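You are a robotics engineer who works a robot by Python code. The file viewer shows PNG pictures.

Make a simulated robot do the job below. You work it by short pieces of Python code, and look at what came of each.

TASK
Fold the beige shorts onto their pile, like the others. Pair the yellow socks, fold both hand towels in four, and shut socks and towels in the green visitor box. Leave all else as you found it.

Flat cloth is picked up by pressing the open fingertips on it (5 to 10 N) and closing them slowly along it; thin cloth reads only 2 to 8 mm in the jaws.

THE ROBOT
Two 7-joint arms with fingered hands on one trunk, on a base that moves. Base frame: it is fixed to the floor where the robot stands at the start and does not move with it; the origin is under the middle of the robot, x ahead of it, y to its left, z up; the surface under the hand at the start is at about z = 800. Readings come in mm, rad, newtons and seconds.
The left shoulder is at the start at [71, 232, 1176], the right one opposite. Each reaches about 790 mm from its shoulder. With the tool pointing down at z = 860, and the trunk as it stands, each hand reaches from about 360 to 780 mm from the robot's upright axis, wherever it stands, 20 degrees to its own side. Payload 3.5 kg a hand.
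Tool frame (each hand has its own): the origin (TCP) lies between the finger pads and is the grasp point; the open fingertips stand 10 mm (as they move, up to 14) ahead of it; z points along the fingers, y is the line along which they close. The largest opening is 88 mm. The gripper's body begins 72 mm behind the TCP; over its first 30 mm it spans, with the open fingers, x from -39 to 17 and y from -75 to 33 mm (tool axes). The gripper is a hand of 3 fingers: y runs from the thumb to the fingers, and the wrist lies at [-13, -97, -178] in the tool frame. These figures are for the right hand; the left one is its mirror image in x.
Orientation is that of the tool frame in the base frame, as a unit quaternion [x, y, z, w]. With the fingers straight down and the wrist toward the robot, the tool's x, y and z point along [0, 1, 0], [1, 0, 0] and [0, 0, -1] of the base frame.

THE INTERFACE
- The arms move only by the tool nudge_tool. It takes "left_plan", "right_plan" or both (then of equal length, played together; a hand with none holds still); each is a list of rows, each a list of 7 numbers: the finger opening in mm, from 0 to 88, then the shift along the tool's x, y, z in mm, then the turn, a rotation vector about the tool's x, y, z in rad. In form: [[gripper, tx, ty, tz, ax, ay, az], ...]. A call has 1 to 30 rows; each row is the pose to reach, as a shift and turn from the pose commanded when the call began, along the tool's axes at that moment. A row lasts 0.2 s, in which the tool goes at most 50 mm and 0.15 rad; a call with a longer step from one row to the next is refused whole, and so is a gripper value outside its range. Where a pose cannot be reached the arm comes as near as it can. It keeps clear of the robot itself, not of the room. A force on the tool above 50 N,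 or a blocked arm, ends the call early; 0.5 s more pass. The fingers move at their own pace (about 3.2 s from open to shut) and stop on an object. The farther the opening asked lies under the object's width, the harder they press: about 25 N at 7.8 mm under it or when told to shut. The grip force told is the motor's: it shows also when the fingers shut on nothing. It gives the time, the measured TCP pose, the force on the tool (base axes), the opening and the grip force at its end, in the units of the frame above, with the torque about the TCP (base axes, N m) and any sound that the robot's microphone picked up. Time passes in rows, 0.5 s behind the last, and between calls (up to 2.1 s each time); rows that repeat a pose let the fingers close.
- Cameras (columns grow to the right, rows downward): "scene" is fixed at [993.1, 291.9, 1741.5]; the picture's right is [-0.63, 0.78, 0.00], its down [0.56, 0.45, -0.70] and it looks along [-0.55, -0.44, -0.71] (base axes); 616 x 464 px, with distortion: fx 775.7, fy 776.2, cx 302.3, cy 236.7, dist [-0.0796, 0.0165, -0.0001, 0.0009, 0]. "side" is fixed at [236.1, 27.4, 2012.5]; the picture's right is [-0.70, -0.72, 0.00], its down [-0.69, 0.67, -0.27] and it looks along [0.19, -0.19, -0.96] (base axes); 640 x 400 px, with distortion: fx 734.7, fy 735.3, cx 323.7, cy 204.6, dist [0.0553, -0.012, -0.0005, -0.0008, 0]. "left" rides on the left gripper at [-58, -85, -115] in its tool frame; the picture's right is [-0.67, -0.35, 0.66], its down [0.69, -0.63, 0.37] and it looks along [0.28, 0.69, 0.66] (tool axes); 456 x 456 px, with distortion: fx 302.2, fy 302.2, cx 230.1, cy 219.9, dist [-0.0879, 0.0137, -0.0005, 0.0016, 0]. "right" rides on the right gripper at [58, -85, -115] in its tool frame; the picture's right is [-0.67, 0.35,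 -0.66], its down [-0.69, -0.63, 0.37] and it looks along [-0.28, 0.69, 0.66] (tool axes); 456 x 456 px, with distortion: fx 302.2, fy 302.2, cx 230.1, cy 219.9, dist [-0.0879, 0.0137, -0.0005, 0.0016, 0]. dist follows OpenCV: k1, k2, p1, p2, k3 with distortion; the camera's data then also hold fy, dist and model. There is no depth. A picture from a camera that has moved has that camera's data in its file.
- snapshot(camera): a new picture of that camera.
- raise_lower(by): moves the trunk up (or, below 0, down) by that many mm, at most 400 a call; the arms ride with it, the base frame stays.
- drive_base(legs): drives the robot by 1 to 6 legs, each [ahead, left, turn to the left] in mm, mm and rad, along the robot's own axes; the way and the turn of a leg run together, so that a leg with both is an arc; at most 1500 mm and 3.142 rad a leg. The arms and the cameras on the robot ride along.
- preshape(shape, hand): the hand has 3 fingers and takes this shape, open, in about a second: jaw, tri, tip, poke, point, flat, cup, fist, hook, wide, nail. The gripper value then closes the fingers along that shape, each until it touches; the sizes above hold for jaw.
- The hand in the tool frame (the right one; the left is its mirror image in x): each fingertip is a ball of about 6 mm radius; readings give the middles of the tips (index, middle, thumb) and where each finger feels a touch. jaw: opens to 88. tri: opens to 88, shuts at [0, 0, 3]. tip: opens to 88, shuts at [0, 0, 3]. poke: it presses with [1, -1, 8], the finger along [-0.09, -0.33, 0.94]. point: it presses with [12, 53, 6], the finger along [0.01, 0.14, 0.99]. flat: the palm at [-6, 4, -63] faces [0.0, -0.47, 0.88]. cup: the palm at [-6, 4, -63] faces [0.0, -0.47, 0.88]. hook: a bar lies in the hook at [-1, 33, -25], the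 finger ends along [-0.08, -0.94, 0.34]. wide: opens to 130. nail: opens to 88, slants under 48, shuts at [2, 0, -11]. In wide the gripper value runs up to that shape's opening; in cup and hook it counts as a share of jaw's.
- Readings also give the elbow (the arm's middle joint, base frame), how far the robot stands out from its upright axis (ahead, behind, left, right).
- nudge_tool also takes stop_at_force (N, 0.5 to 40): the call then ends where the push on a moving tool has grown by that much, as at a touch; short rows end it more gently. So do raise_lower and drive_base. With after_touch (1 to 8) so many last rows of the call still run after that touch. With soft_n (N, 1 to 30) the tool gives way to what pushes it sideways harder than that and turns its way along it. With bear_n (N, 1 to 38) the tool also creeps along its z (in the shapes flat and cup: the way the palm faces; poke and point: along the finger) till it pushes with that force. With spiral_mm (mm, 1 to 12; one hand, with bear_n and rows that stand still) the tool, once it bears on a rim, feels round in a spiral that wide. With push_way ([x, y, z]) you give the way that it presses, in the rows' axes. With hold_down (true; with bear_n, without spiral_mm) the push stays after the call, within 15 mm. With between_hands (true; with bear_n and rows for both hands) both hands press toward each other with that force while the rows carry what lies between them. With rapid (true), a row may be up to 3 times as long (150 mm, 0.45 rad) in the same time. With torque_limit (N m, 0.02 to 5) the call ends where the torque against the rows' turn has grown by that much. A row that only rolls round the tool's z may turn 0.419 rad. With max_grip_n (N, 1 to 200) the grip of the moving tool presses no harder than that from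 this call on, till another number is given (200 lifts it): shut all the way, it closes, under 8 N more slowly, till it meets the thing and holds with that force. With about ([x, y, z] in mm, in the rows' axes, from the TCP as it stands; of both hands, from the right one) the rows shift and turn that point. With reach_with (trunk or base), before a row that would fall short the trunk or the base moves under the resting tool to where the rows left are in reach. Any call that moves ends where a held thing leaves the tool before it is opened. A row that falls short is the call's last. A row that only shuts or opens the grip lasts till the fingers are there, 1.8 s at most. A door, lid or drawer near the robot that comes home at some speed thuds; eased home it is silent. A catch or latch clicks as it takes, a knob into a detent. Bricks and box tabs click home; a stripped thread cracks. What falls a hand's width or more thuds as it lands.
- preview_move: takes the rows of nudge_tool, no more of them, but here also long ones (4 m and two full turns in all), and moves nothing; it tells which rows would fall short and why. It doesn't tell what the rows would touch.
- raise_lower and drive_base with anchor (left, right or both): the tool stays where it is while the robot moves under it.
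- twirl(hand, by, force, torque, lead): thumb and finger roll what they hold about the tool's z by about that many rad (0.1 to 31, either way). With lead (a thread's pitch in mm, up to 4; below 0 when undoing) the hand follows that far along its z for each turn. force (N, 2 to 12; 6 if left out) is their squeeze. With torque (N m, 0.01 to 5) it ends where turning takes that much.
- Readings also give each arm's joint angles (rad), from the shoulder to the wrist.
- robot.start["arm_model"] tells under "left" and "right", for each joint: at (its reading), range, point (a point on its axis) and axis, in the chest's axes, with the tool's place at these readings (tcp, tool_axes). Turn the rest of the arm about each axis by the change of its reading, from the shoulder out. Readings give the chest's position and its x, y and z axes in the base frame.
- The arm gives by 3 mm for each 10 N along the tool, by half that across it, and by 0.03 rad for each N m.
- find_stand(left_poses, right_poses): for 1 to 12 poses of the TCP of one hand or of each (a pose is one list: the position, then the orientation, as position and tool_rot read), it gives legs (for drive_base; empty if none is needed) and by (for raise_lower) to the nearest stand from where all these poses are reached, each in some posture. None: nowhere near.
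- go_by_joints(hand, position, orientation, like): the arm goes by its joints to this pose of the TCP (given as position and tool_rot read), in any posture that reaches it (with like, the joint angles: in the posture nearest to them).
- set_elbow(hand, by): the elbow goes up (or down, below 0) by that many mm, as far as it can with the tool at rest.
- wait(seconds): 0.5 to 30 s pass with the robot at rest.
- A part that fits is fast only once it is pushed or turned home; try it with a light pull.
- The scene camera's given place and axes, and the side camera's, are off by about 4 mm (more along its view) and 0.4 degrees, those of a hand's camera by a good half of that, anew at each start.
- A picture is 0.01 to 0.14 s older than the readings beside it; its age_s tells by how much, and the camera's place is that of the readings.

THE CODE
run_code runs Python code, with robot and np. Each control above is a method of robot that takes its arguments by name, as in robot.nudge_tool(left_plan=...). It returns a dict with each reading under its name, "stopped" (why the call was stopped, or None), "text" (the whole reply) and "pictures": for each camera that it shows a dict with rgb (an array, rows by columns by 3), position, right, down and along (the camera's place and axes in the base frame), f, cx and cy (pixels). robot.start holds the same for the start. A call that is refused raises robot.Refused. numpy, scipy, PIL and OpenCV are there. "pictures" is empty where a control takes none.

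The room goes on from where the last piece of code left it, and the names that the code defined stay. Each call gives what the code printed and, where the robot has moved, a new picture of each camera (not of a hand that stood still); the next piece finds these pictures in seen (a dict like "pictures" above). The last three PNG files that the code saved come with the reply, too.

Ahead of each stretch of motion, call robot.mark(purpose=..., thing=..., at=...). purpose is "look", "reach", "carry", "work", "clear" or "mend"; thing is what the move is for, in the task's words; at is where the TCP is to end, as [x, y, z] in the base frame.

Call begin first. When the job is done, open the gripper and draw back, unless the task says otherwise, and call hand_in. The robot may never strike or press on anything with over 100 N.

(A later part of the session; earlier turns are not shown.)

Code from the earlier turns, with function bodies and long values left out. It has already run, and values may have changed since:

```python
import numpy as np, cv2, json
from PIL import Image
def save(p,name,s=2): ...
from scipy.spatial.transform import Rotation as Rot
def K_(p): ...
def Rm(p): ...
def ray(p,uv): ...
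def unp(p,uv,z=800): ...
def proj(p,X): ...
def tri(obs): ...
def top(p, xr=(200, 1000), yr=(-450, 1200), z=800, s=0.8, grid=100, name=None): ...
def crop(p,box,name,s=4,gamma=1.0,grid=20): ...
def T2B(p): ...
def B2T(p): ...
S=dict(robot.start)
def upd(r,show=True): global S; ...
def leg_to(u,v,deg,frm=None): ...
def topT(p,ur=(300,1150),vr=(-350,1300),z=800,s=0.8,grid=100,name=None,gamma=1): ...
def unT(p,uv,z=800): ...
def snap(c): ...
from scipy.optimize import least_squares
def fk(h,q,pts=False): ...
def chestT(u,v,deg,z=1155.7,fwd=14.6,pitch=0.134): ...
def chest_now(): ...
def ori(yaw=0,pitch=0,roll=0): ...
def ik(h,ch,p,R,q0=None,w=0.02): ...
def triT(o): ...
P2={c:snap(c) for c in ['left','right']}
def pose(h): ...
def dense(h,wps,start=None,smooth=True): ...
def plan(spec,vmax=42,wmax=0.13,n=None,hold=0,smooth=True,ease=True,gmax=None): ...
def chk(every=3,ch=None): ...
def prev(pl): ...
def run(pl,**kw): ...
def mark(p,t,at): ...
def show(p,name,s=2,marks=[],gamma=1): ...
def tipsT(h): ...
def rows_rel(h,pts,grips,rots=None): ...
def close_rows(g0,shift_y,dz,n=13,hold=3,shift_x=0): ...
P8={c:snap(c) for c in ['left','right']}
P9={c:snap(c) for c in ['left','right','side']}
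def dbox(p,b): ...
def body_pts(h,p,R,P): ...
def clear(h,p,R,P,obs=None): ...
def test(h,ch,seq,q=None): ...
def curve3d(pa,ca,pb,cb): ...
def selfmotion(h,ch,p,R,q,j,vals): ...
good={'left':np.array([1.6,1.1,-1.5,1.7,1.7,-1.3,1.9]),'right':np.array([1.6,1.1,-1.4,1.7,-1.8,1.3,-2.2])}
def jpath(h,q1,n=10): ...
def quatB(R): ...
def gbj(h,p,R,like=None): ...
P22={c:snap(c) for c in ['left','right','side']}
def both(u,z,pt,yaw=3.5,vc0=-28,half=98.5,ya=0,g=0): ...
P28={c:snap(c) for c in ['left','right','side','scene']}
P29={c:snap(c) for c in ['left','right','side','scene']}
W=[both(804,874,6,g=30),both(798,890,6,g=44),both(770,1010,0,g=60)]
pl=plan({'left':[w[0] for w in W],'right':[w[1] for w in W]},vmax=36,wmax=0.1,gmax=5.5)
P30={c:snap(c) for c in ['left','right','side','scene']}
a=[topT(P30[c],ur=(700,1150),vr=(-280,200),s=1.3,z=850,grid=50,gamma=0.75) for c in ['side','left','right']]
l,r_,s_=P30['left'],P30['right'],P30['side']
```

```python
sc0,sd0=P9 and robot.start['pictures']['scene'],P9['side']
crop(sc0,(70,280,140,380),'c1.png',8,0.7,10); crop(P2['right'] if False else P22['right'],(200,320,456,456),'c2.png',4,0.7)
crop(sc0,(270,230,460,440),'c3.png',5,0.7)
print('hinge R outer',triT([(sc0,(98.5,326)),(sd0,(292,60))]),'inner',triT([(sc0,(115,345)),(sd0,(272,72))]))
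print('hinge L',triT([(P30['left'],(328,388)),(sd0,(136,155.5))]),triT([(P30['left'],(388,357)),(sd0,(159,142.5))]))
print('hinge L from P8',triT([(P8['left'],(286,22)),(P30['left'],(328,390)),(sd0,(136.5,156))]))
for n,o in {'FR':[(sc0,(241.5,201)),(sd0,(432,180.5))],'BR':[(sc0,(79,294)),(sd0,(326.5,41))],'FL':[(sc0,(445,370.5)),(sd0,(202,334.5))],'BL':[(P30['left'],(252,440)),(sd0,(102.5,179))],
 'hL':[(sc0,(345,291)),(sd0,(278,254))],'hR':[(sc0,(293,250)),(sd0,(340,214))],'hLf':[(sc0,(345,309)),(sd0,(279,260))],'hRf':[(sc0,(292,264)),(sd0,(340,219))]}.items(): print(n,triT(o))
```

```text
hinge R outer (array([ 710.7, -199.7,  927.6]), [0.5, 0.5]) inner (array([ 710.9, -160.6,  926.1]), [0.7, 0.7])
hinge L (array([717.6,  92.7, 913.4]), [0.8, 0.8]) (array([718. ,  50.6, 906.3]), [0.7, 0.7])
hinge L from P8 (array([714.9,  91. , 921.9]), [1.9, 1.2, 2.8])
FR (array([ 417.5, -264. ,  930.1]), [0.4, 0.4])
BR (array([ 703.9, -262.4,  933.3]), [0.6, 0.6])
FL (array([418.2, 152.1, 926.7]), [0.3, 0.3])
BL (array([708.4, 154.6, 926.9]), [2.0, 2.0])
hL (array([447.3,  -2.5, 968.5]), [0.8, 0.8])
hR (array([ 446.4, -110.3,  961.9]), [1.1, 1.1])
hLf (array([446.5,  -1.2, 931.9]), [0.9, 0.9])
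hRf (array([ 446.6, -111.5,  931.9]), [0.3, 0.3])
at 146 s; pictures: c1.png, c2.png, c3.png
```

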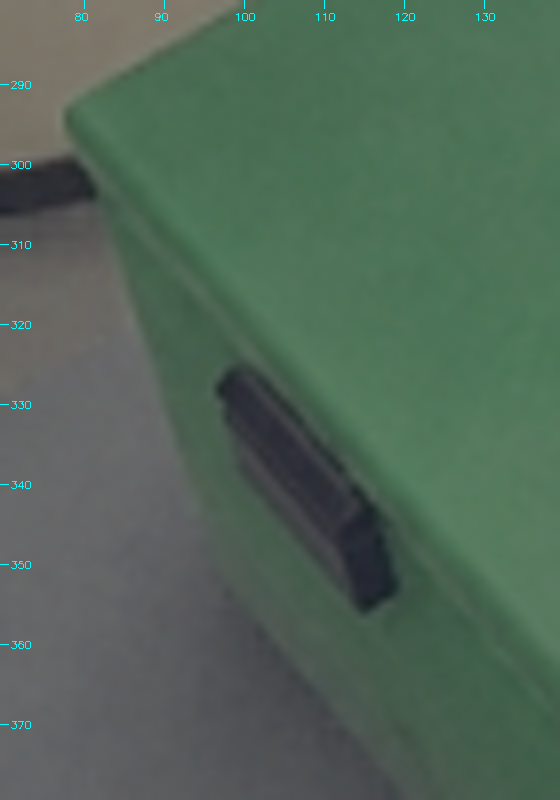

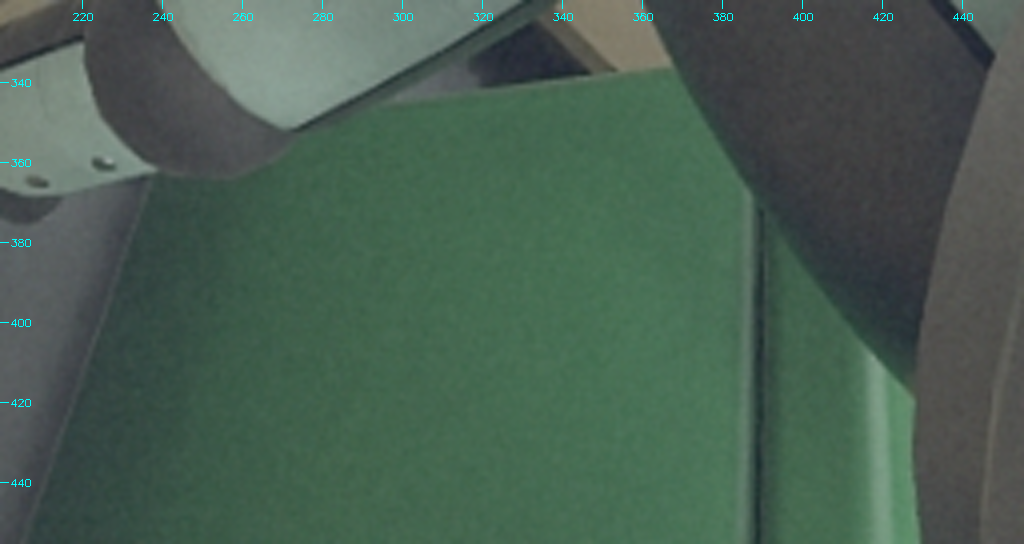

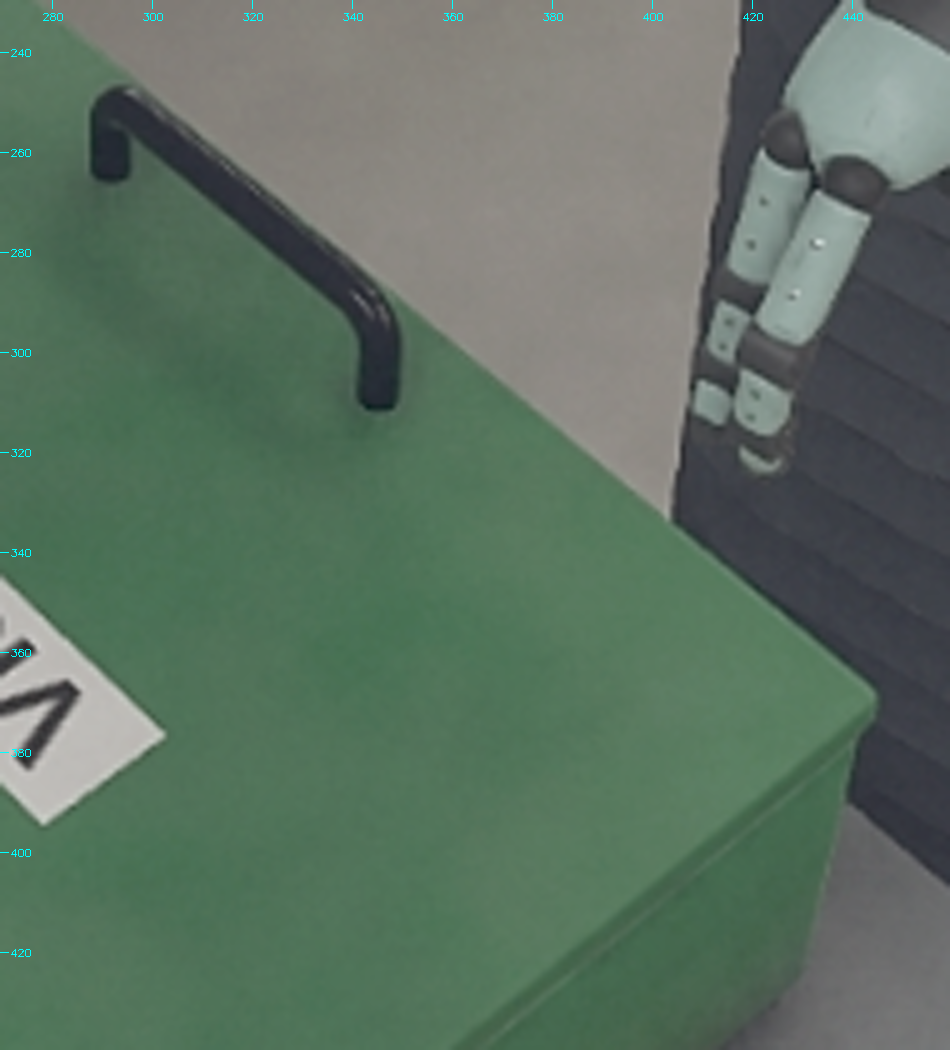

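```python
HU,HZ=709.,920.
def lidpt(a,n,v,th):
    t=np.radians(th); return np.array([HU-a*np.cos(t)+n*np.sin(t),v,HZ+a*np.sin(t)+n*np.cos(t)])
def Ry(th): return Rot.from_euler('y',th,degrees=True).as_matrix()
def barpose(th,al=20): return lidpt(262.5,46,-60,th),Ry(th)@ori(0,al)
def sidepose(th,v=136,a=235,tilt=0): return lidpt(a,6,v,th),Ry(th)@ori(-90,90-tilt)
ch=chestT(55,-20,0)
q=test('right',ch,[barpose(t) for t in (0,10,20,30,40)],good['right'])
for q0 in [good['left'],np.array([0.6,1.2,-0.4,2.0,2,-0.8,0])]:
    q=test('left',ch,[sidepose(35,200),sidepose(35)]+[sidepose(t) for t in (50,65,80,95,110)],q0); print()
```

```text
right [446.5 -60.  966. ] err 0.0 0.0 [ 2.43  0.36 -2.2   2.43 -2.83  1.59 -0.79] el [ 359. -178. 1359.] wr [ 295.  -73. 1100.] {'box': (22, 'hand0'), 'handle': (-10, 'hand0')}
right [ 458.47578101  -60.         1010.88380328] err 0.0 0.0 [ 2.48  0.63 -2.1   2.37 -2.49  1.29 -1.08] el [ 343. -255. 1392.] wr [ 332.  -73. 1169.] {'box': (66, 'hand0'), 'handle': (30, 'hand0')}
right [ 478.06361364  -60.         1053.00614818] err 0.0 0.0 [ 2.48  0.8  -2.01  2.21 -2.08  1.16 -1.51] el [ 332. -303. 1396.] wr [ 381.  -73. 1231.] {}
right [ 504.66833151  -60.         1091.08716857] err 0.0 0.0 [ 2.43  0.86 -1.92  1.96 -1.75  1.23 -1.98] el [ 336. -320. 1386.] wr [ 440.  -73. 1283.] {}
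right [ 537.48156373  -60.         1123.96979193] err 0.0 0.0 [ 2.37  0.81 -1.87  1.63 -1.53  1.42 -2.4 ] el [ 351. -309. 1373.] wr [ 507.  -73. 1324.] {}
left [ 519.94072821  200.         1059.70537481] err 0.0 0.0 [ 0.73  1.34 -1.03  1.71  0.39  1.3   0.97] el [ 241.  491. 1097.] wr [475. 378. 973.] {}
left [ 519.94072821  136.         1059.70537481] err 0.0 0.0 [ 0.77  1.23 -1.03  1.81  0.49  1.1   0.91] el [ 261.  476. 1076.] wr [475. 314. 973.] {}
left [ 562.54117838  136.         1103.87716979] err 0.0 0.0 [ 0.94  1.3  -1.07  1.82  0.72  0.85  1.21] el [ 275.  477. 1114.] wr [ 496.  314. 1032.] {}
left [ 615.12255521  136.         1135.51803952] err 0.0 0.0 [ 1.16  1.31 -1.19  1.73  0.8   0.65  1.6 ] el [ 298.  466. 1149.] wr [ 533.  314. 1083.] {}
left [ 674.10152477  136.         1152.47171102] err 0.0 0.0 [ 1.46  1.25 -1.45  1.52  0.71  0.58  2.08] el [ 331.  439. 1189.] wr [ 581.  314. 1123.] {}
left [ 735.45876773  136.         1153.5828196 ] err 0.0 0.0 [ 1.71  1.08 -1.77  1.19  0.54  0.69  2.58] el [ 370.  389. 1222.] wr [ 638.  314. 1149.] {}
left [ 795.01288941  136.         1138.77564502] err 0.0 0.0 [ 1.8   0.72 -2.25  0.56  0.54  1.08  2.97] el [ 417.  297. 1209.] wr [ 700.  314. 1160.] {}

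left [ 519.94072821  200.         1059.70537481] err 0.0 0.0 [ 0.31  0.52  0.15  1.69  2.83 -1.23 -0.4 ] el [197. 368. 901.] wr [475. 378. 973.] {}
left [ 519.94072821  136.         1059.70537481] err 0.0 0.0 [ 0.33  0.43  0.05  1.78  2.67 -1.07 -0.44] el [202. 340. 888.] wr [475. 314. 973.] {}
left [ 562.54117838  136.         1103.87716979] err 0.0 0.0 [ 0.45  0.63 -0.06  1.8   2.55 -0.76 -0.17] el [238. 384. 929.] wr [ 496.  314. 1032.] {}
left [ 615.12255521  136.         1135.51803952] err 0.0 0.0 [ 0.65  0.84 -0.24  1.7   2.51 -0.56  0.12] el [281. 418. 992.] wr [ 533.  314. 1083.] {}
left [ 674.10152477  136.         1152.47171102] err 0.0 0.0 [ 0.91  0.95 -0.47  1.5   2.52 -0.54  0.43] el [ 323.  421. 1054.] wr [ 581.  314. 1123.] {}
left [ 735.45876773  136.         1153.5828196 ] err 0.0 0.0 [ 1.17  0.91 -0.66  1.17  2.55 -0.71  0.71] el [ 366.  392. 1099.] wr [ 638.  314. 1149.] {}
left [ 795.01288941  136.         1138.77564502] err 0.0 0.0 [ 1.43  0.69 -0.74  0.56  2.62 -1.08  0.89] el [ 413.  313. 1139.] wr [ 700.  314. 1160.] {}
at 146 s; pictures: none, as the robot has not moved
```

```python
def barpose(th,al=15): return lidpt(262.5,46,-66,th),Ry(th)@ori(0,al)
def chestLow(u,v,deg=0): return chestT(u,v,deg,1047.5,55,0.277)
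ch=chestLow(20,20)
q=test('right',ch,[([560,-70,1040],ori(0,5))]+[barpose(t) for t in (0,10,20,30,35)])
q=test('left',ch,[([560,170,1040],ori(0,0,-30)),sidepose(32,210),sidepose(32)]+[sidepose(t) for t in (50,65,80,95,105,110)])
```

```text
right [560, -70, 1040] err 0.0 0.0 [ 2.75  1.02 -2.12  1.98 -1.89  1.13 -1.97] el [ 301. -314. 1296.] wr [ 448.  -83. 1209.] {}
right [446.5 -66.  966. ] err 10.0 0.05 [ 2.94  0.82 -2.26  2.48 -2.3   1.16 -1.17] el [ 274. -255. 1333.] wr [ 320.  -67. 1120.] {'box': (22, 'hand0'), 'handle': (-10, 'hand0')}
right [ 458.47578101  -66.         1010.88380328] err 0.0 0.0 [ 2.94  1.03 -2.17  2.36 -1.97  1.14 -1.62] el [ 262. -314. 1322.] wr [ 346.  -79. 1180.] {'box': (66, 'hand0'), 'handle': (30, 'hand0')}
right [ 478.06361364  -66.         1053.00614818] err 0.0 0.0 [ 2.89  1.07 -2.09  2.1  -1.64  1.25 -2.09] el [ 268. -324. 1313.] wr [ 397.  -79. 1239.] {}
right [ 504.66833151  -66.         1091.08716857] err 0.0 0.0 [ 2.82  1.01 -2.05  1.78 -1.44  1.45 -2.48] el [ 287. -309. 1308.] wr [ 457.  -79. 1288.] {}
right [ 520.35710445  -66.         1108.24480858] err 0.0 0.0 [ 2.78  0.95 -2.05  1.59 -1.38  1.57 -2.66] el [ 299. -293. 1306.] wr [ 490.  -79. 1309.] {}
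left [560, 170, 1040] err 0.0 0.0 [ 1.76  1.47 -1.05  2.05  1.87 -1.19  1.63] el [ 298.  498. 1131.] wr [ 463.  270. 1188.] {}
left [ 512.88821299  210.         1049.61931567] err 0.0 0.0 [ 0.92  1.52 -0.87  1.95  0.63  1.08  1.  ] el [ 240.  540. 1034.] wr [472. 388. 961.] {}
left [ 512.88821299  136.         1049.61931567] err 0.0 0.0 [ 0.99  1.34 -0.87  2.04  0.78  0.82  0.89] el [276. 520. 999.] wr [472. 314. 961.] {'box': (67, 'hand5')}
left [ 562.54117838  136.         1103.87716979] err 0.0 0.0 [ 1.22  1.4  -0.91  1.99  1.05  0.53  1.24] el [ 291.  515. 1041.] wr [ 496.  314. 1032.] {}
left [ 615.12255521  136.         1135.51803952] err 0.0 0.0 [ 1.52  1.39 -1.13  1.83  1.02  0.37  1.71] el [ 312.  498. 1083.] wr [ 533.  314. 1083.] {}
left [ 674.10152477  136.         1152.47171102] err 0.0 0.0 [ 1.94  1.31 -1.58  1.58  0.79  0.4   2.3 ] el [ 336.  464. 1141.] wr [ 581.  314. 1123.] {}
left [ 735.45876773  136.         1153.5828196 ] err 0.0 0.0 [ 2.19  1.1  -1.98  1.22  0.57  0.61  2.82] el [ 367.  405. 1181.] wr [ 638.  314. 1149.] {}
left [ 775.61803056  136.         1145.43965491] err 0.0 0.0 [ 2.29  0.83 -2.43  0.87  0.72  0.93  2.97] el [ 394.  335. 1193.] wr [ 679.  314. 1158.] {}
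left [ 795.01288941  136.         1138.77564502] err 8.0 0.06 [ 2.27  0.76 -2.54  0.79  0.83  0.99  2.97] el [ 404.  319. 1182.] wr [ 689.  312. 1146.] {}
at 146 s; pictures: none, as the robot has not moved
```

```python
ch=chestLow(15,45,-14)
q=test('right',ch,[([560,-70,1040],ori(0,5))]+[barpose(t) for t in (0,10,20,30)])
q=test('left',ch,[([560,170,1040],ori(0,0,-30)),sidepose(30,210),sidepose(30)]+[sidepose(t) for t in (50,65,80,95,105,110)])
```

```text
right [560, -70, 1040] err 0.0 0.0 [ 2.65  0.76 -1.98  1.74 -1.77  1.02 -2.12] el [ 261. -286. 1286.] wr [ 448.  -83. 1209.] {}
right [446.5 -66.  966. ] err 0.0 0.0 [ 2.62  0.83 -1.93  2.37 -2.49  1.3  -1.41] el [ 257. -306. 1281.] wr [ 307.  -79. 1113.] {'box': (22, 'hand0'), 'handle': (-10, 'hand0')}
right [ 458.47578101  -66.         1010.88380328] err 0.0 0.0 [ 2.62  0.91 -1.81  2.17 -2.06  1.23 -1.83] el [ 243. -326. 1283.] wr [ 346.  -79. 1180.] {'box': (66, 'hand0'), 'handle': (30, 'hand0')}
right [ 478.06361364  -66.         1053.00614818] err 0.0 0.0 [ 2.6   0.89 -1.74  1.89 -1.75  1.35 -2.25] el [ 249. -322. 1280.] wr [ 397.  -79. 1239.] {}
right [ 504.66833151  -66.         1091.08716857] err 0.0 0.0 [ 2.58  0.78 -1.72  1.53 -1.57  1.56 -2.64] el [ 267. -294. 1277.] wr [ 457.  -79. 1288.] {}
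left [560, 170, 1040] err 0.0 0.0 [ 1.92  1.87 -1.29  2.23  1.89 -1.11  1.67] el [ 302.  505. 1152.] wr [ 463.  270. 1188.] {}
left [ 508.48403011  210.         1042.69615242] err 0.0 0.0 [ 1.41  1.93 -1.71  2.13  0.7   1.51  0.57] el [ 284.  521. 1126.] wr [471. 388. 952.] {}
left [ 508.48403011  136.         1042.69615242] err 0.0 0.0 [ 1.46  1.77 -1.68  2.23  0.92  1.33  0.41] el [ 326.  506. 1109.] wr [471. 314. 952.] {'box': (61, 'hand5')}
left [ 562.54117838  136.         1103.87716979] err 0.0 0.0 [ 1.64  1.85 -1.59  2.19  1.26  0.89  0.92] el [ 310.  509. 1130.] wr [ 496.  314. 1032.] {}
left [ 615.12255521  136.         1135.51803952] err 0.0 0.0 [ 1.76  1.81 -1.55  2.04  1.34  0.56  1.38] el [ 322.  502. 1136.] wr [ 533.  314. 1083.] {}
left [ 674.10152477  136.         1152.47171102] err 0.0 0.0 [ 2.02  1.7  -1.74  1.81  1.01  0.36  2.1 ] el [ 348.  480. 1150.] wr [ 581.  314. 1123.] {}
left [ 735.45876773  136.         1153.5828196 ] err 0.0 0.0 [ 2.36  1.48 -2.18  1.49  0.66  0.49  2.74] el [ 380.  433. 1190.] wr [ 638.  314. 1149.] {}
left [ 775.61803056  136.         1145.43965491] err 0.0 0.0 [ 2.41  1.28 -2.41  1.23  0.6   0.7   2.97] el [ 405.  386. 1209.] wr [ 679.  314. 1158.] {}
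left [ 795.01288941  136.         1138.77564502] err 2.6 0.03 [ 2.39  1.17 -2.54  1.11  0.7   0.83  2.97] el [ 420.  359. 1209.] wr [ 698.  314. 1152.] {}
at 146 s; pictures: none, as the robot has not moved
```

```python
ch=chestLow(-5,20,-3)
q=test('right',ch,[([560,-70,1040],ori(0,5))]+[barpose(t) for t in (0,10,20,30)])
q=test('left',ch,[([560,170,1040],ori(0,0,-30)),sidepose(30,210),sidepose(30)]+[sidepose(t) for t in (50,65,80,95,105,110)])
mark('reach','green visitor box',[446,-66,1010])
r=upd(robot.drive_base(legs=[leg_to(-5,20,-3)]))
```

```text
right [560, -70, 1040] err 0.0 0.0 [ 2.69  0.91 -2.08  1.83 -1.84  1.08 -2.04] el [ 281. -302. 1290.] wr [ 448.  -83. 1209.] {}
right [446.5 -66.  966. ] err 0.0 0.0 [ 2.68  0.92 -2.05  2.44 -2.49  1.37 -1.36] el [ 281. -305. 1289.] wr [ 307.  -79. 1113.] {'box': (22, 'hand0'), 'handle': (-10, 'hand0')}
right [ 458.47578101  -66.         1010.88380328] err 0.0 0.0 [ 2.69  1.03 -1.94  2.24 -2.07  1.29 -1.77] el [ 266. -332. 1288.] wr [ 346.  -79. 1180.] {'box': (66, 'hand0'), 'handle': (30, 'hand0')}
right [ 478.06361364  -66.         1053.00614818] err 0.0 0.0 [ 2.67  1.03 -1.87  1.97 -1.76  1.38 -2.17] el [ 269. -332. 1285.] wr [ 397.  -79. 1239.] {}
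right [ 504.66833151  -66.         1091.08716857] err 0.0 0.0 [ 2.63  0.94 -1.84  1.63 -1.58  1.57 -2.55] el [ 285. -309. 1283.] wr [ 457.  -79. 1288.] {}
left [560, 170, 1040] err 0.0 0.0 [ 1.75  1.51 -1.08  2.    1.88 -1.17  1.57] el [ 287.  490. 1132.] wr [ 463.  270. 1188.] {}
left [ 508.48403011  210.         1042.69615242] err 0.0 0.0 [ 0.92  1.55 -0.91  1.89  0.61  1.18  0.95] el [ 237.  530. 1040.] wr [471. 388. 952.] {}
left [ 508.48403011  136.         1042.69615242] err 0.0 0.0 [ 1.    1.39 -0.92  1.98  0.75  0.93  0.84] el [ 270.  511. 1009.] wr [471. 314. 952.] {'box': (61, 'hand5')}
left [ 562.54117838  136.         1103.87716979] err 0.0 0.0 [ 1.24  1.45 -0.97  1.93  1.02  0.6   1.27] el [ 283.  506. 1053.] wr [ 496.  314. 1032.] {}
left [ 615.12255521  136.         1135.51803952] err 0.0 0.0 [ 1.55  1.43 -1.18  1.77  0.96  0.42  1.76] el [ 304.  488. 1090.] wr [ 533.  314. 1083.] {}
left [ 674.10152477  136.         1152.47171102] err 0.0 0.0 [ 1.94  1.34 -1.61  1.51  0.72  0.45  2.36] el [ 329.  452. 1141.] wr [ 581.  314. 1123.] {}
left [ 735.45876773  136.         1153.5828196 ] err 0.0 0.0 [ 2.16  1.11 -1.98  1.12  0.5   0.66  2.87] el [ 362.  391. 1174.] wr [ 638.  314. 1149.] {}
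left [ 775.61803056  136.         1145.43965491] err 1.1 0.01 [ 2.25  0.81 -2.54  0.74  0.77  1.02  2.97] el [ 391.  315. 1181.] wr [ 677.  314. 1156.] {}
left [ 795.01288941  136.         1138.77564502] err 12.3 0.09 [ 2.21  0.79 -2.54  0.71  0.83  1.    2.97] el [ 396.  311. 1170.] wr [ 682.  311. 1140.] {}
t 147.8 stopped None
  left T [ 604.8   92.9 1009.3] F [-0.2  1.5 -0.4] w 60.4 g 0.1 elb [ 383.  364. 1151.]
  right T [ 604.1 -105.3 1009.6] F [-0.5  0.9  0.8] w 59.4 g 0.2 elb [ 300. -310. 1262.]
  base T [-8.4 20.2] -2.9 trunk [-133.0, 322.0] chest [  48.   19. 1047.] pitch -0.2738
at 148 s; pictures: scene, right, left, side
```

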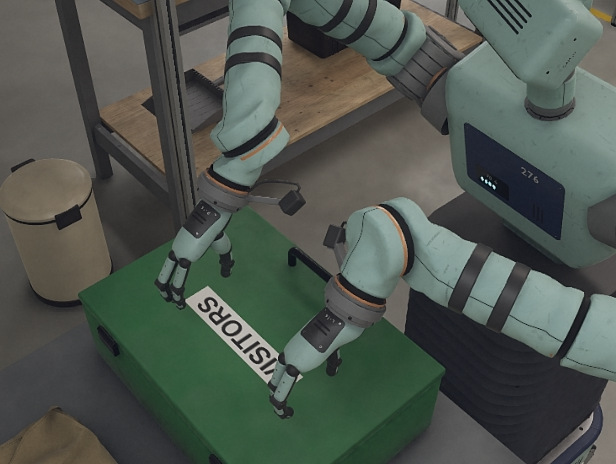

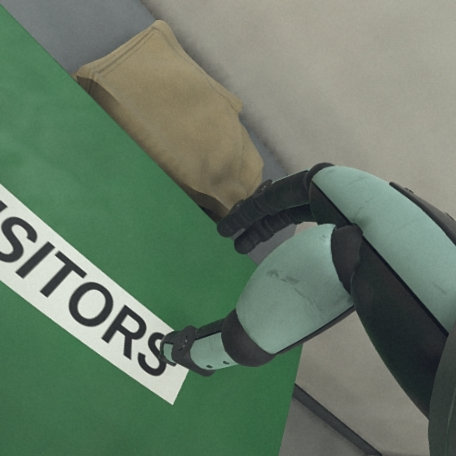

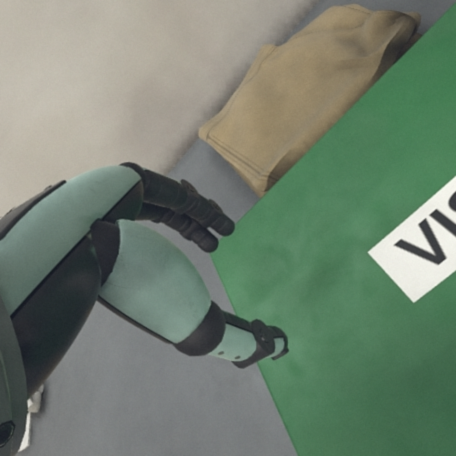

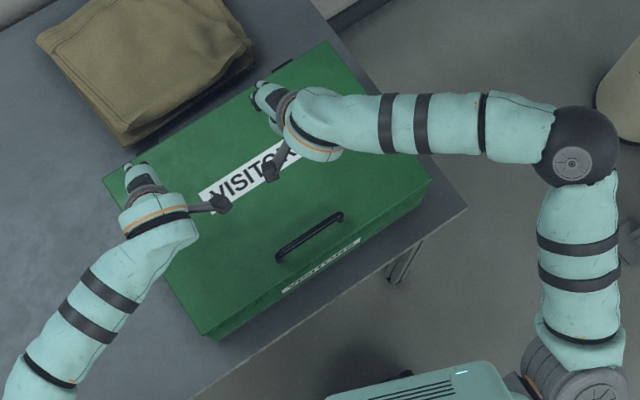

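```python
def at_u(p,uv,u):
    o_=B2T(p['position']); d=B2T(ray(p,uv)); return o_+d*(u-o_[0])/d[0]
print(at_u(sc0,(318,268.5),446.5).round(1), at_u(sc0,(345,309),446.5).round(1))
pR,oR=barpose(0)
pL,oL=sidepose(30,205)
pl=plan({'right':[([500,-75,1020],ori(0,10),48),(pR+[-8,0,30],oR,44)],'left':[([560,185,1040],ori(-20,10,-35),50),(pL,oL,44)]})
prev(pl); chk(4)
```

```text
[446.5 -57.2 967. ] [446.5  -2.4 931.2]
rows 17 every row is in reach
left fingertips at the last pose, as now bent (base frame): [[548.0, 109.0, 1076.0], [561.0, 108.0, 1069.0], [517.0, 116.0, 1011.0]]
right fingertips at the last pose, as now bent (base frame): [[457.0, -140.0, 1002.0], [454.0, -154.0, 1002.0], [387.0, -133.0, 983.0]]
right 0 [ 599. -104. 1010.] err 0.0 [ 2.56  0.93 -2.1   1.67 -1.73  1.03 -2.25] el [ 302. -310. 1262.] wr [ 501. -117. 1188.]
right 4 [ 525.  -81. 1019.] err 0.0 [ 2.72  0.99 -2.12  2.04 -1.99  1.07 -1.86] el [ 265. -319. 1292.] wr [ 408.  -94. 1184.]
right 8 [ 479.  -72. 1019.] err 0.0 [ 2.81  1.   -2.11  2.24 -2.14  1.16 -1.64] el [ 247. -319. 1306.] wr [ 349.  -84. 1174.]
right 12 [ 447.  -67. 1009.] err 0.0 [ 2.84  0.98 -2.1   2.37 -2.24  1.22 -1.5 ] el [ 241. -313. 1312.] wr [ 312.  -80. 1160.]
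right 16 [438. -66. 996.] err 0.0 [ 2.83  0.95 -2.1   2.43 -2.33  1.26 -1.39] el [ 246. -305. 1312.] wr [ 299.  -79. 1143.]
left 0 [ 603.   98. 1011.] err 0.0 [ 1.98  1.02 -1.26  1.72  1.8  -1.71  1.74] el [ 382.  374. 1145.] wr [ 506.  118. 1188.]
left 4 [ 573.  168. 1035.] err 0.0 [ 1.63  1.44 -0.94  1.9   1.93 -1.15  1.18] el [ 302.  486. 1110.] wr [ 486.  277. 1182.]
left 8 [ 546.  193. 1041.] err 0.0 [ 1.03  1.59 -0.52  1.95  2.39 -0.6   0.34] el [ 237.  530. 1071.] wr [ 468.  365. 1115.]
left 12 [ 523.  203. 1042.] err 0.0 [ 0.52  1.1   0.05  1.95  2.62 -0.67 -0.19] el [218. 508. 910.] wr [ 458.  393. 1020.]
left 16 [ 508.  205. 1043.] err 0.0 [ 0.51  0.7   0.17  1.87  2.81 -0.92 -0.44] el [221. 433. 820.] wr [471. 383. 952.]
at 148 s; pictures: scene, side
```

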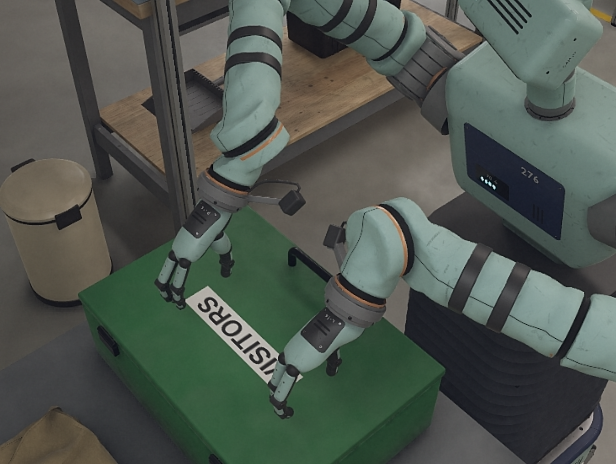

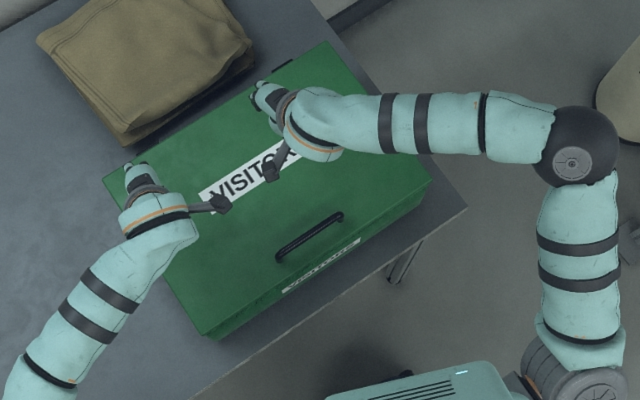

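```python
pL,oL=sidepose(34,200)
pl=plan({'right':[([500,-75,1020],ori(0,10),48),(pR+[-8,0,30],oR,44)],'left':[([560,185,1050],ori(-20,10,-35),50),(pL,oL,44)]})
mark('reach','green visitor box',pR+[-8,0,30])
r=run(pl); print(S['left_joint angles'],S['right_joint angles'])
P31={c:snap(c) for c in ['left','right','side','scene']}
show(P31['right'],'h_right.png',2,[[446.5,v,967] for v in range(-110,0,12)],gamma=0.8)
```

```text
t 151.5 stopped None
  left T [ 517.8  200.6 1056.7] F [-1.9 -0.2 -2.2] w 43.7 g 0.0 elb [234. 410. 811.]
  right T [438.7 -65.4 996. ] F [-1.9 -0.   1.2] w 45.1 g 0.1 elb [ 262. -324. 1291.]
  base T [-8.1 20.1] -2.9 trunk [-133.0, 322.0] chest [  47.   20. 1047.] pitch -0.2731
   ["left joints allow a turn about the tool's z of: [0.873, -2.618]", "right joints allow a turn about the tool's z of: [5.061, -1.047]"]
[0.567, 0.607, 0.25, 1.899, 2.566, -0.927, -0.159] [2.705, 1.004, -1.95, 2.435, -2.377, 1.415, -1.503]
at 152 s; pictures: scene, right, left, side, h_right.png
```

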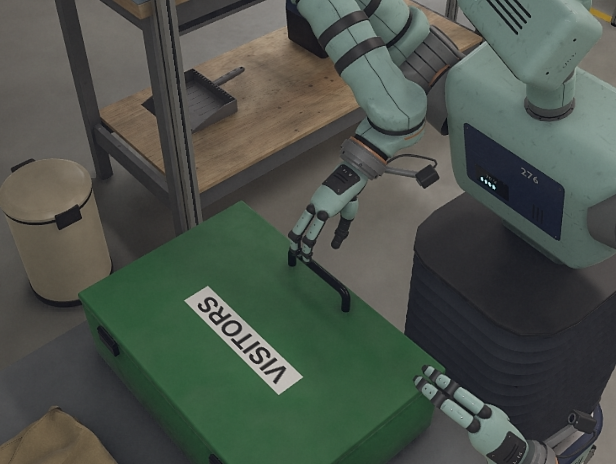

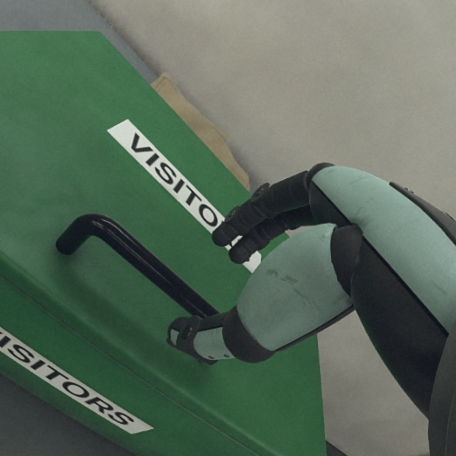

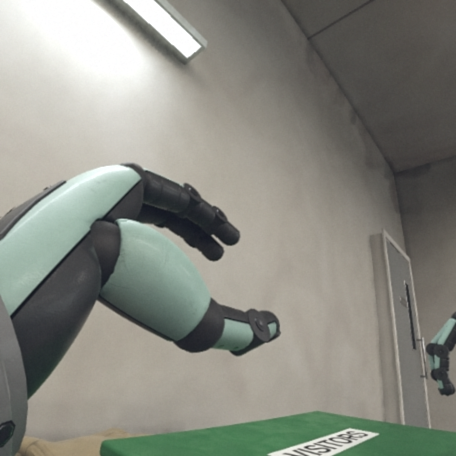

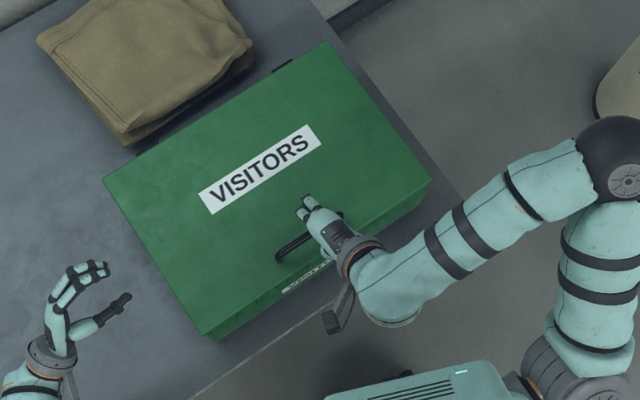

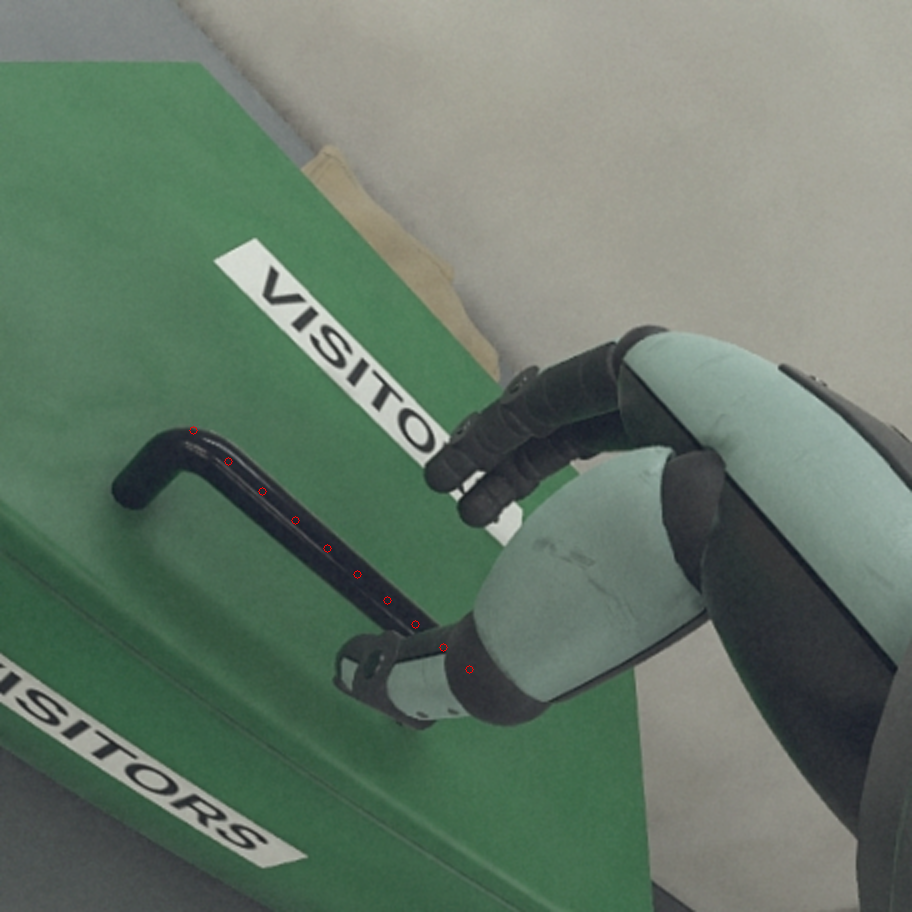

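```python
def barpose(th,al=15): return lidpt(263,43,-66,th),Ry(th)@ori(0,al)
pR,oR=barpose(0)
mark('reach','green visitor box',pR)
r=run(plan({'right':[(pR,oR,36),(pR,oR,0)]},vmax=14,gmax=6,hold=1,smooth=False)); print(S['right_fingertips'])
def arc_rows(h,fn,ths,g):
    # rows relative to the nominal pose at ths[0]
    p0,Rs=fn(ths[0]); out=[]
    for t in ths[1:]:
        p,R=fn(t); out.append([g]+(Rs.T@(p-p0)).tolist()+Rot.from_matrix(Rs.T@R).as_rotvec().tolist())
    return out
mark('work','green visitor box',barpose(34)[0])
r=run({'right_plan':arc_rows('right',barpose,[0,1,2,3],0)},stop_at_force=20)
```

```text
t 155.6 stopped None
  left T [ 517.6  200.5 1056.4] F [-1.7  0.1 -1.4] w 43.7 g 0.0 elb [233. 411. 811.]
  right T [446.9 -66.2 961.7] F [2.8 2.1 0.6] w 5.6 g 24.7 elb [ 284. -313. 1277.]
  base T [-8.1 20.1] -2.9 trunk [-133.0, 322.0] chest [  49.   20. 1047.] pitch -0.2741
   ['left_mean force: [-1.86, 0.12, -1.93]', 'right_mean force: [-0.04, 1.08, 1.39]', 'right_touch: [[8.1, 13.4, -12.3], -, [-0.1, 4.6, -5.0]]', "right joints allow a turn about the tool's z of: [5.061, -1.047]"]
[[6.2, 6.5, 2.1], [-9.5, 3.0, -0.1], [0.3, 3.1, -2.3]]
t 156.7 stopped None
  left T [ 517.7  200.4 1056.3] F [-1.9  0.2 -1.8] w 43.7 g 0.0 elb [233. 411. 811.]
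  right T [449.2 -66.  975.6] F [ 3.3  2.9 -2.4] w 4.0 g 25.2 elb [ 276. -323. 1280.]
  base T [-8.1 20.1] -2.9 trunk [-133.0, 322.0] chest [  49.   20. 1047.] pitch -0.2742
   ['right_touch: [[7.5, 12.9, -12.9], [-9.7, 12.7, -10.3], [0.4, 4.2, -5.6]]', "right joints allow a turn about the tool's z of: [5.061, -1.047]"]
at 157 s; pictures: scene, right, side
```

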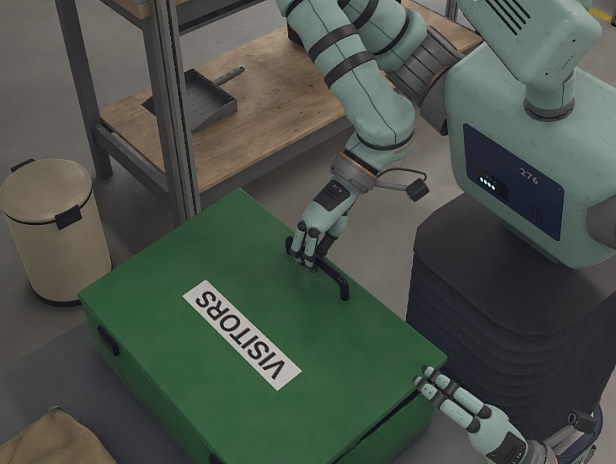

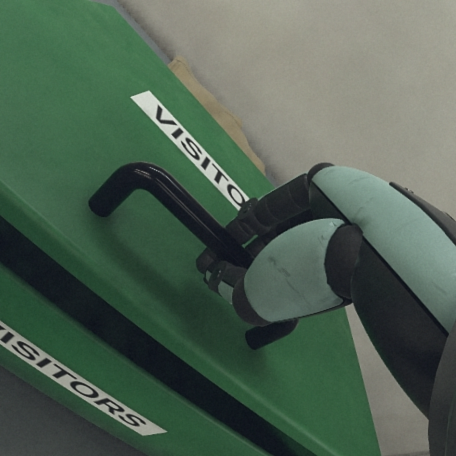

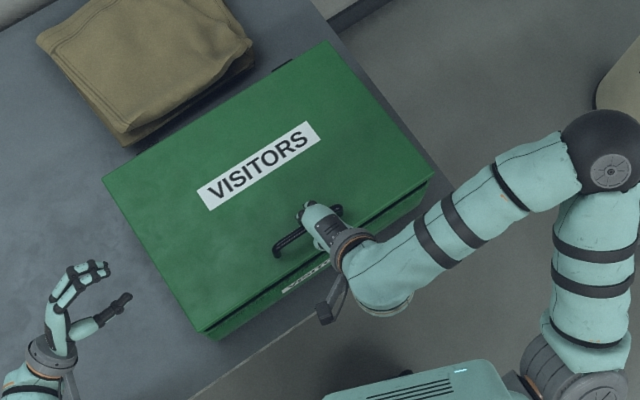

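```python
rows=arc_rows('right',barpose,[3,5,9,14,19,24,29,32.5,34],0)
print(robot.preview_move(right_plan=rows)['text'].split('\n')[0])
r=run({'right_plan':rows})
P32={c:snap(c) for c in ['left','right','side','scene']}
edge=[lidpt(a,n,154,34) for a in (0,100,200,235,291) for n in (0,12)]+[lidpt(291,12,-264,34)]
show(P32['left'],'h_left.png',2,edge,gamma=0.8); show(P32['scene'],'c1.png',2,edge,gamma=0.8); show(P32['right'],'h_right.png',2,gamma=0.7)
```

```text
every row is in reach
t 158.6 stopped None
  left T [ 517.6  200.7 1056.4] F [-2.1 -0.3 -2. ] w 43.7 g 0.0 elb [233. 411. 811.]
  right T [ 514.7  -65.8 1102.7] F [ 0.1  0.8 -5.5] w 1.4 g 25.2 elb [ 284. -293. 1286.]
  base T [-8.1 20.1] -2.9 trunk [-133.0, 322.0] chest [  49.   20. 1047.] pitch -0.2743
   ['right_touch: [[6.8, 12.8, -12.1], [-10.6, 11.3, -10.7], [-0.2, 3.3, -6.9]]', "right joints allow a turn about the tool's z of: [1.396, -0.349]"]
at 159 s; pictures: scene, right, side, h_left.png, c1.png, h_right.png
```

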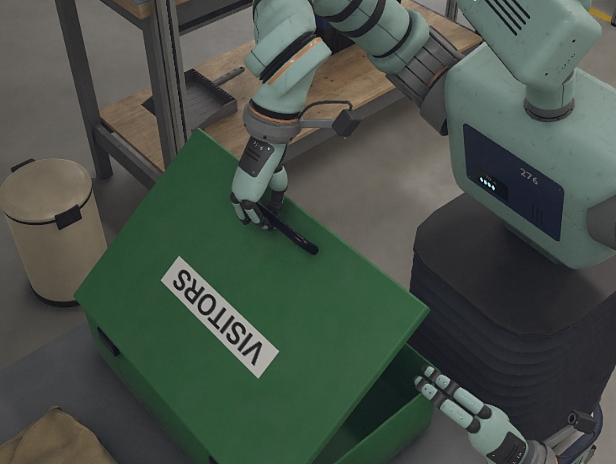

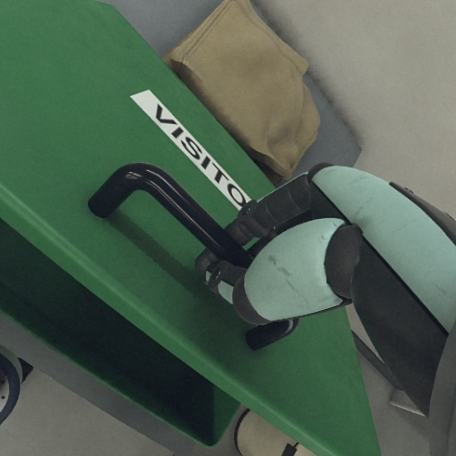

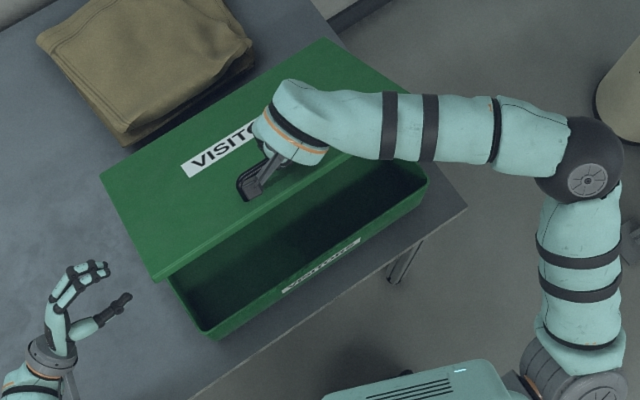

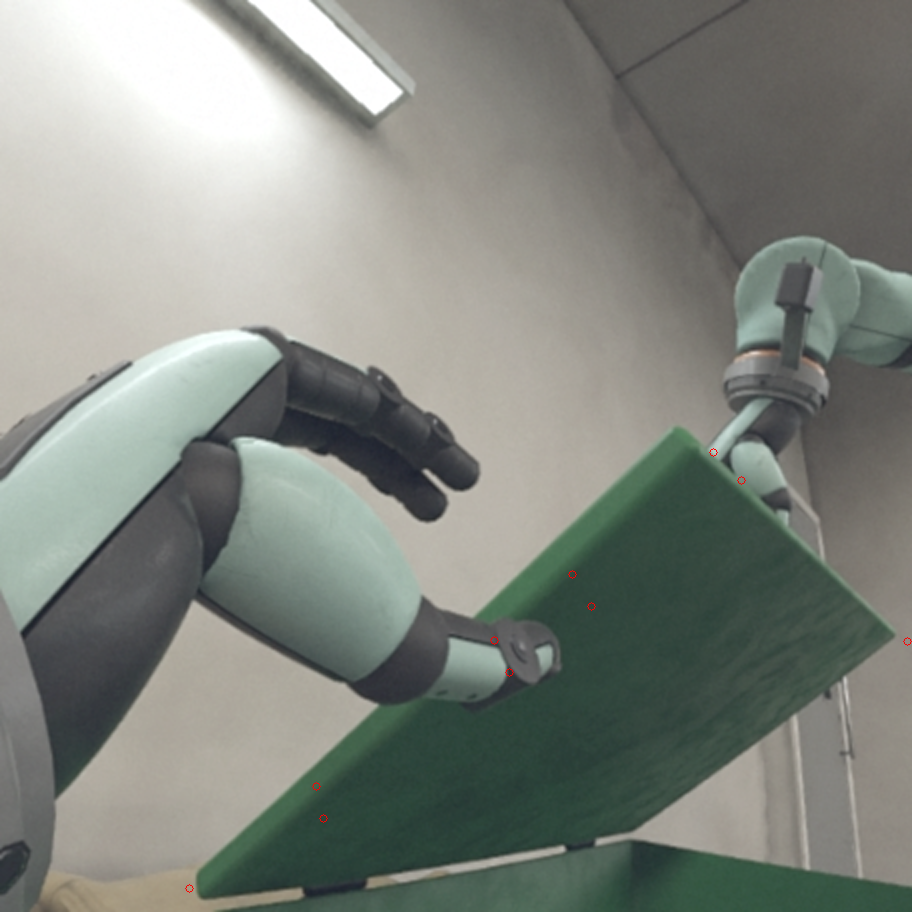

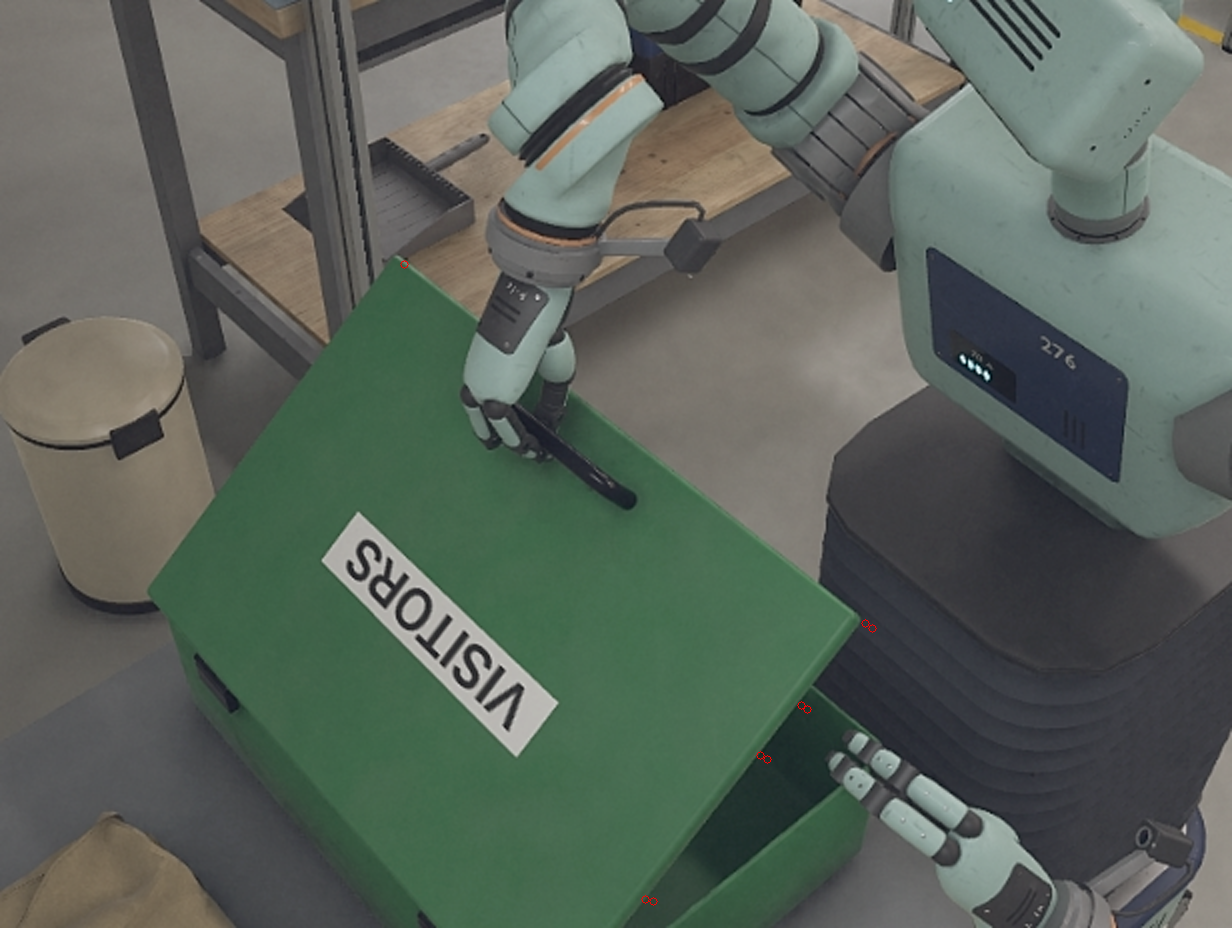

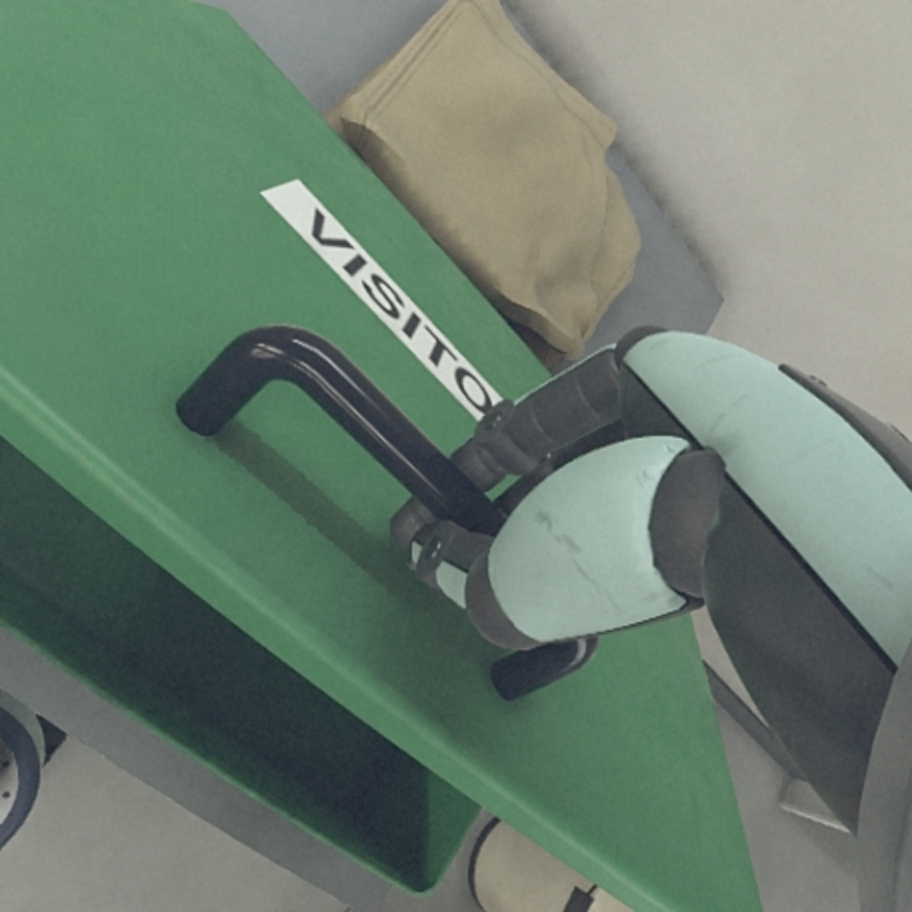

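```python
s2,d2,l2=P32['scene'],P32['side'],P32['left']
A1=triT([(s2,(199.5,128)),(l2,(447,316))]); print('FR top',A1)
A2=triT([(s2,(429,309)),(d2,(152,278)),(l2,(339,213))]); print('FL top',A2)
print('FL bottom',triT([(d2,(156,283)),(l2,(350,222))]))
A3=triT([(s2,(74,297)),(d2,(325,38))]); print('BR top',A3)
print('BL top',triT([(d2,(99,175.5)),(l2,(98,437))]))
lab0=triT([(sc0,(184,300)),(sd0,(307.5,124.5))])[0]; lab0b=triT([(sc0,(279,394.5)),(sd0,(198.5,193.5))])[0]
lab1b=triT([(s2,(258.5,378)),(d2,(181,166))]); print(lab0b,lab1b)
# rigid fit in the u-z plane
P_=np.array([[417.5,930],[418.2,929],[703.9,932],[lab0b[0],932]]); Q_=np.array([A1[0][[0,2]],A2[0][[0,2]],A3[0][[0,2]],lab1b[0][[0,2]]])
def f(x):
    t=np.radians(x[2]); R=np.array([[np.cos(t),np.sin(t)],[-np.sin(t),np.cos(t)]]); return ((P_-x[:2])@R.T+x[:2]-Q_).ravel()
s=least_squares(f,[709,920,34]); print(s.x,s.fun.round(1))
```

```text
FR top (array([ 480. , -262.9, 1100.5]), [2.3, 2.3])
FL top (array([ 482.6,  154. , 1102.8]), [0.6, 1.2, 1.5])
FL bottom (array([ 476.7,  153.7, 1095.3]), [1.3, 1.3])
BR top (array([ 711.1, -264.4,  930.6]), [0.4, 0.4])
BL top (array([710. , 154.7, 936.7]), [0.0, 0.0])
[601.5  44.  934.4] (array([629.9,  44. , 997. ]), [1.0, 1.0])
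[708.34744908 920.88069264  36.91547415] [ 1.3  2.4 -1.4 -1.2  0.4  1.8 -0.3 -3.1]
at 159 s; pictures: none, as the robot has not moved
```

```python
HU,HZ=708.5,920.7
pL,oL=sidepose(36.5,137)
mark('reach','green visitor box',pL)
r=run(plan({'left':[(sidepose(36.5,175)[0],oL,44),(pL,oL,38),(pL,oL,0)]},vmax=22,gmax=6,hold=1,smooth=False)); print(S['left_fingertips'],S['left_joint angles'])
```

```text
t 162.5 stopped None
  left T [ 524.   136.6 1065. ] F [ 4.8  1.3 -2.5] w 14.3 g 25.4 elb [254. 394. 813.]
  right T [ 514.5  -65.9 1102.1] F [-3.2  1.7 -6.2] w 0.7 g 24.6 elb [ 284. -294. 1286.]
  base T [-8.1 20.1] -2.9 trunk [-133.0, 322.0] chest [  49.   20. 1047.] pitch -0.275
   ['left_mean force: [1.98, 0.87, -1.91]', 'left_touch: [[-9.5, 10.1, 3.1], [10.2, 10.0, 2.2], [-2.1, -3.6, 0.3]]', 'right_mean force: [-1.04, 1.67, -5.6]', 'right_touch: [[7.7, 12.2, -12.9], [-9.8, 11.9, -11.8], [-0.5, 3.4, -6.6]]', "left joints allow a turn about the tool's z of: [1.047, -2.618]"]
[[-9.1, 11.6, 3.2], [9.5, 12.6, 2.1], [-1.9, -8.3, 0.6]] [0.641, 0.583, 0.091, 1.969, 2.36, -0.716, -0.115]
at 163 s; pictures: scene, left, side
```

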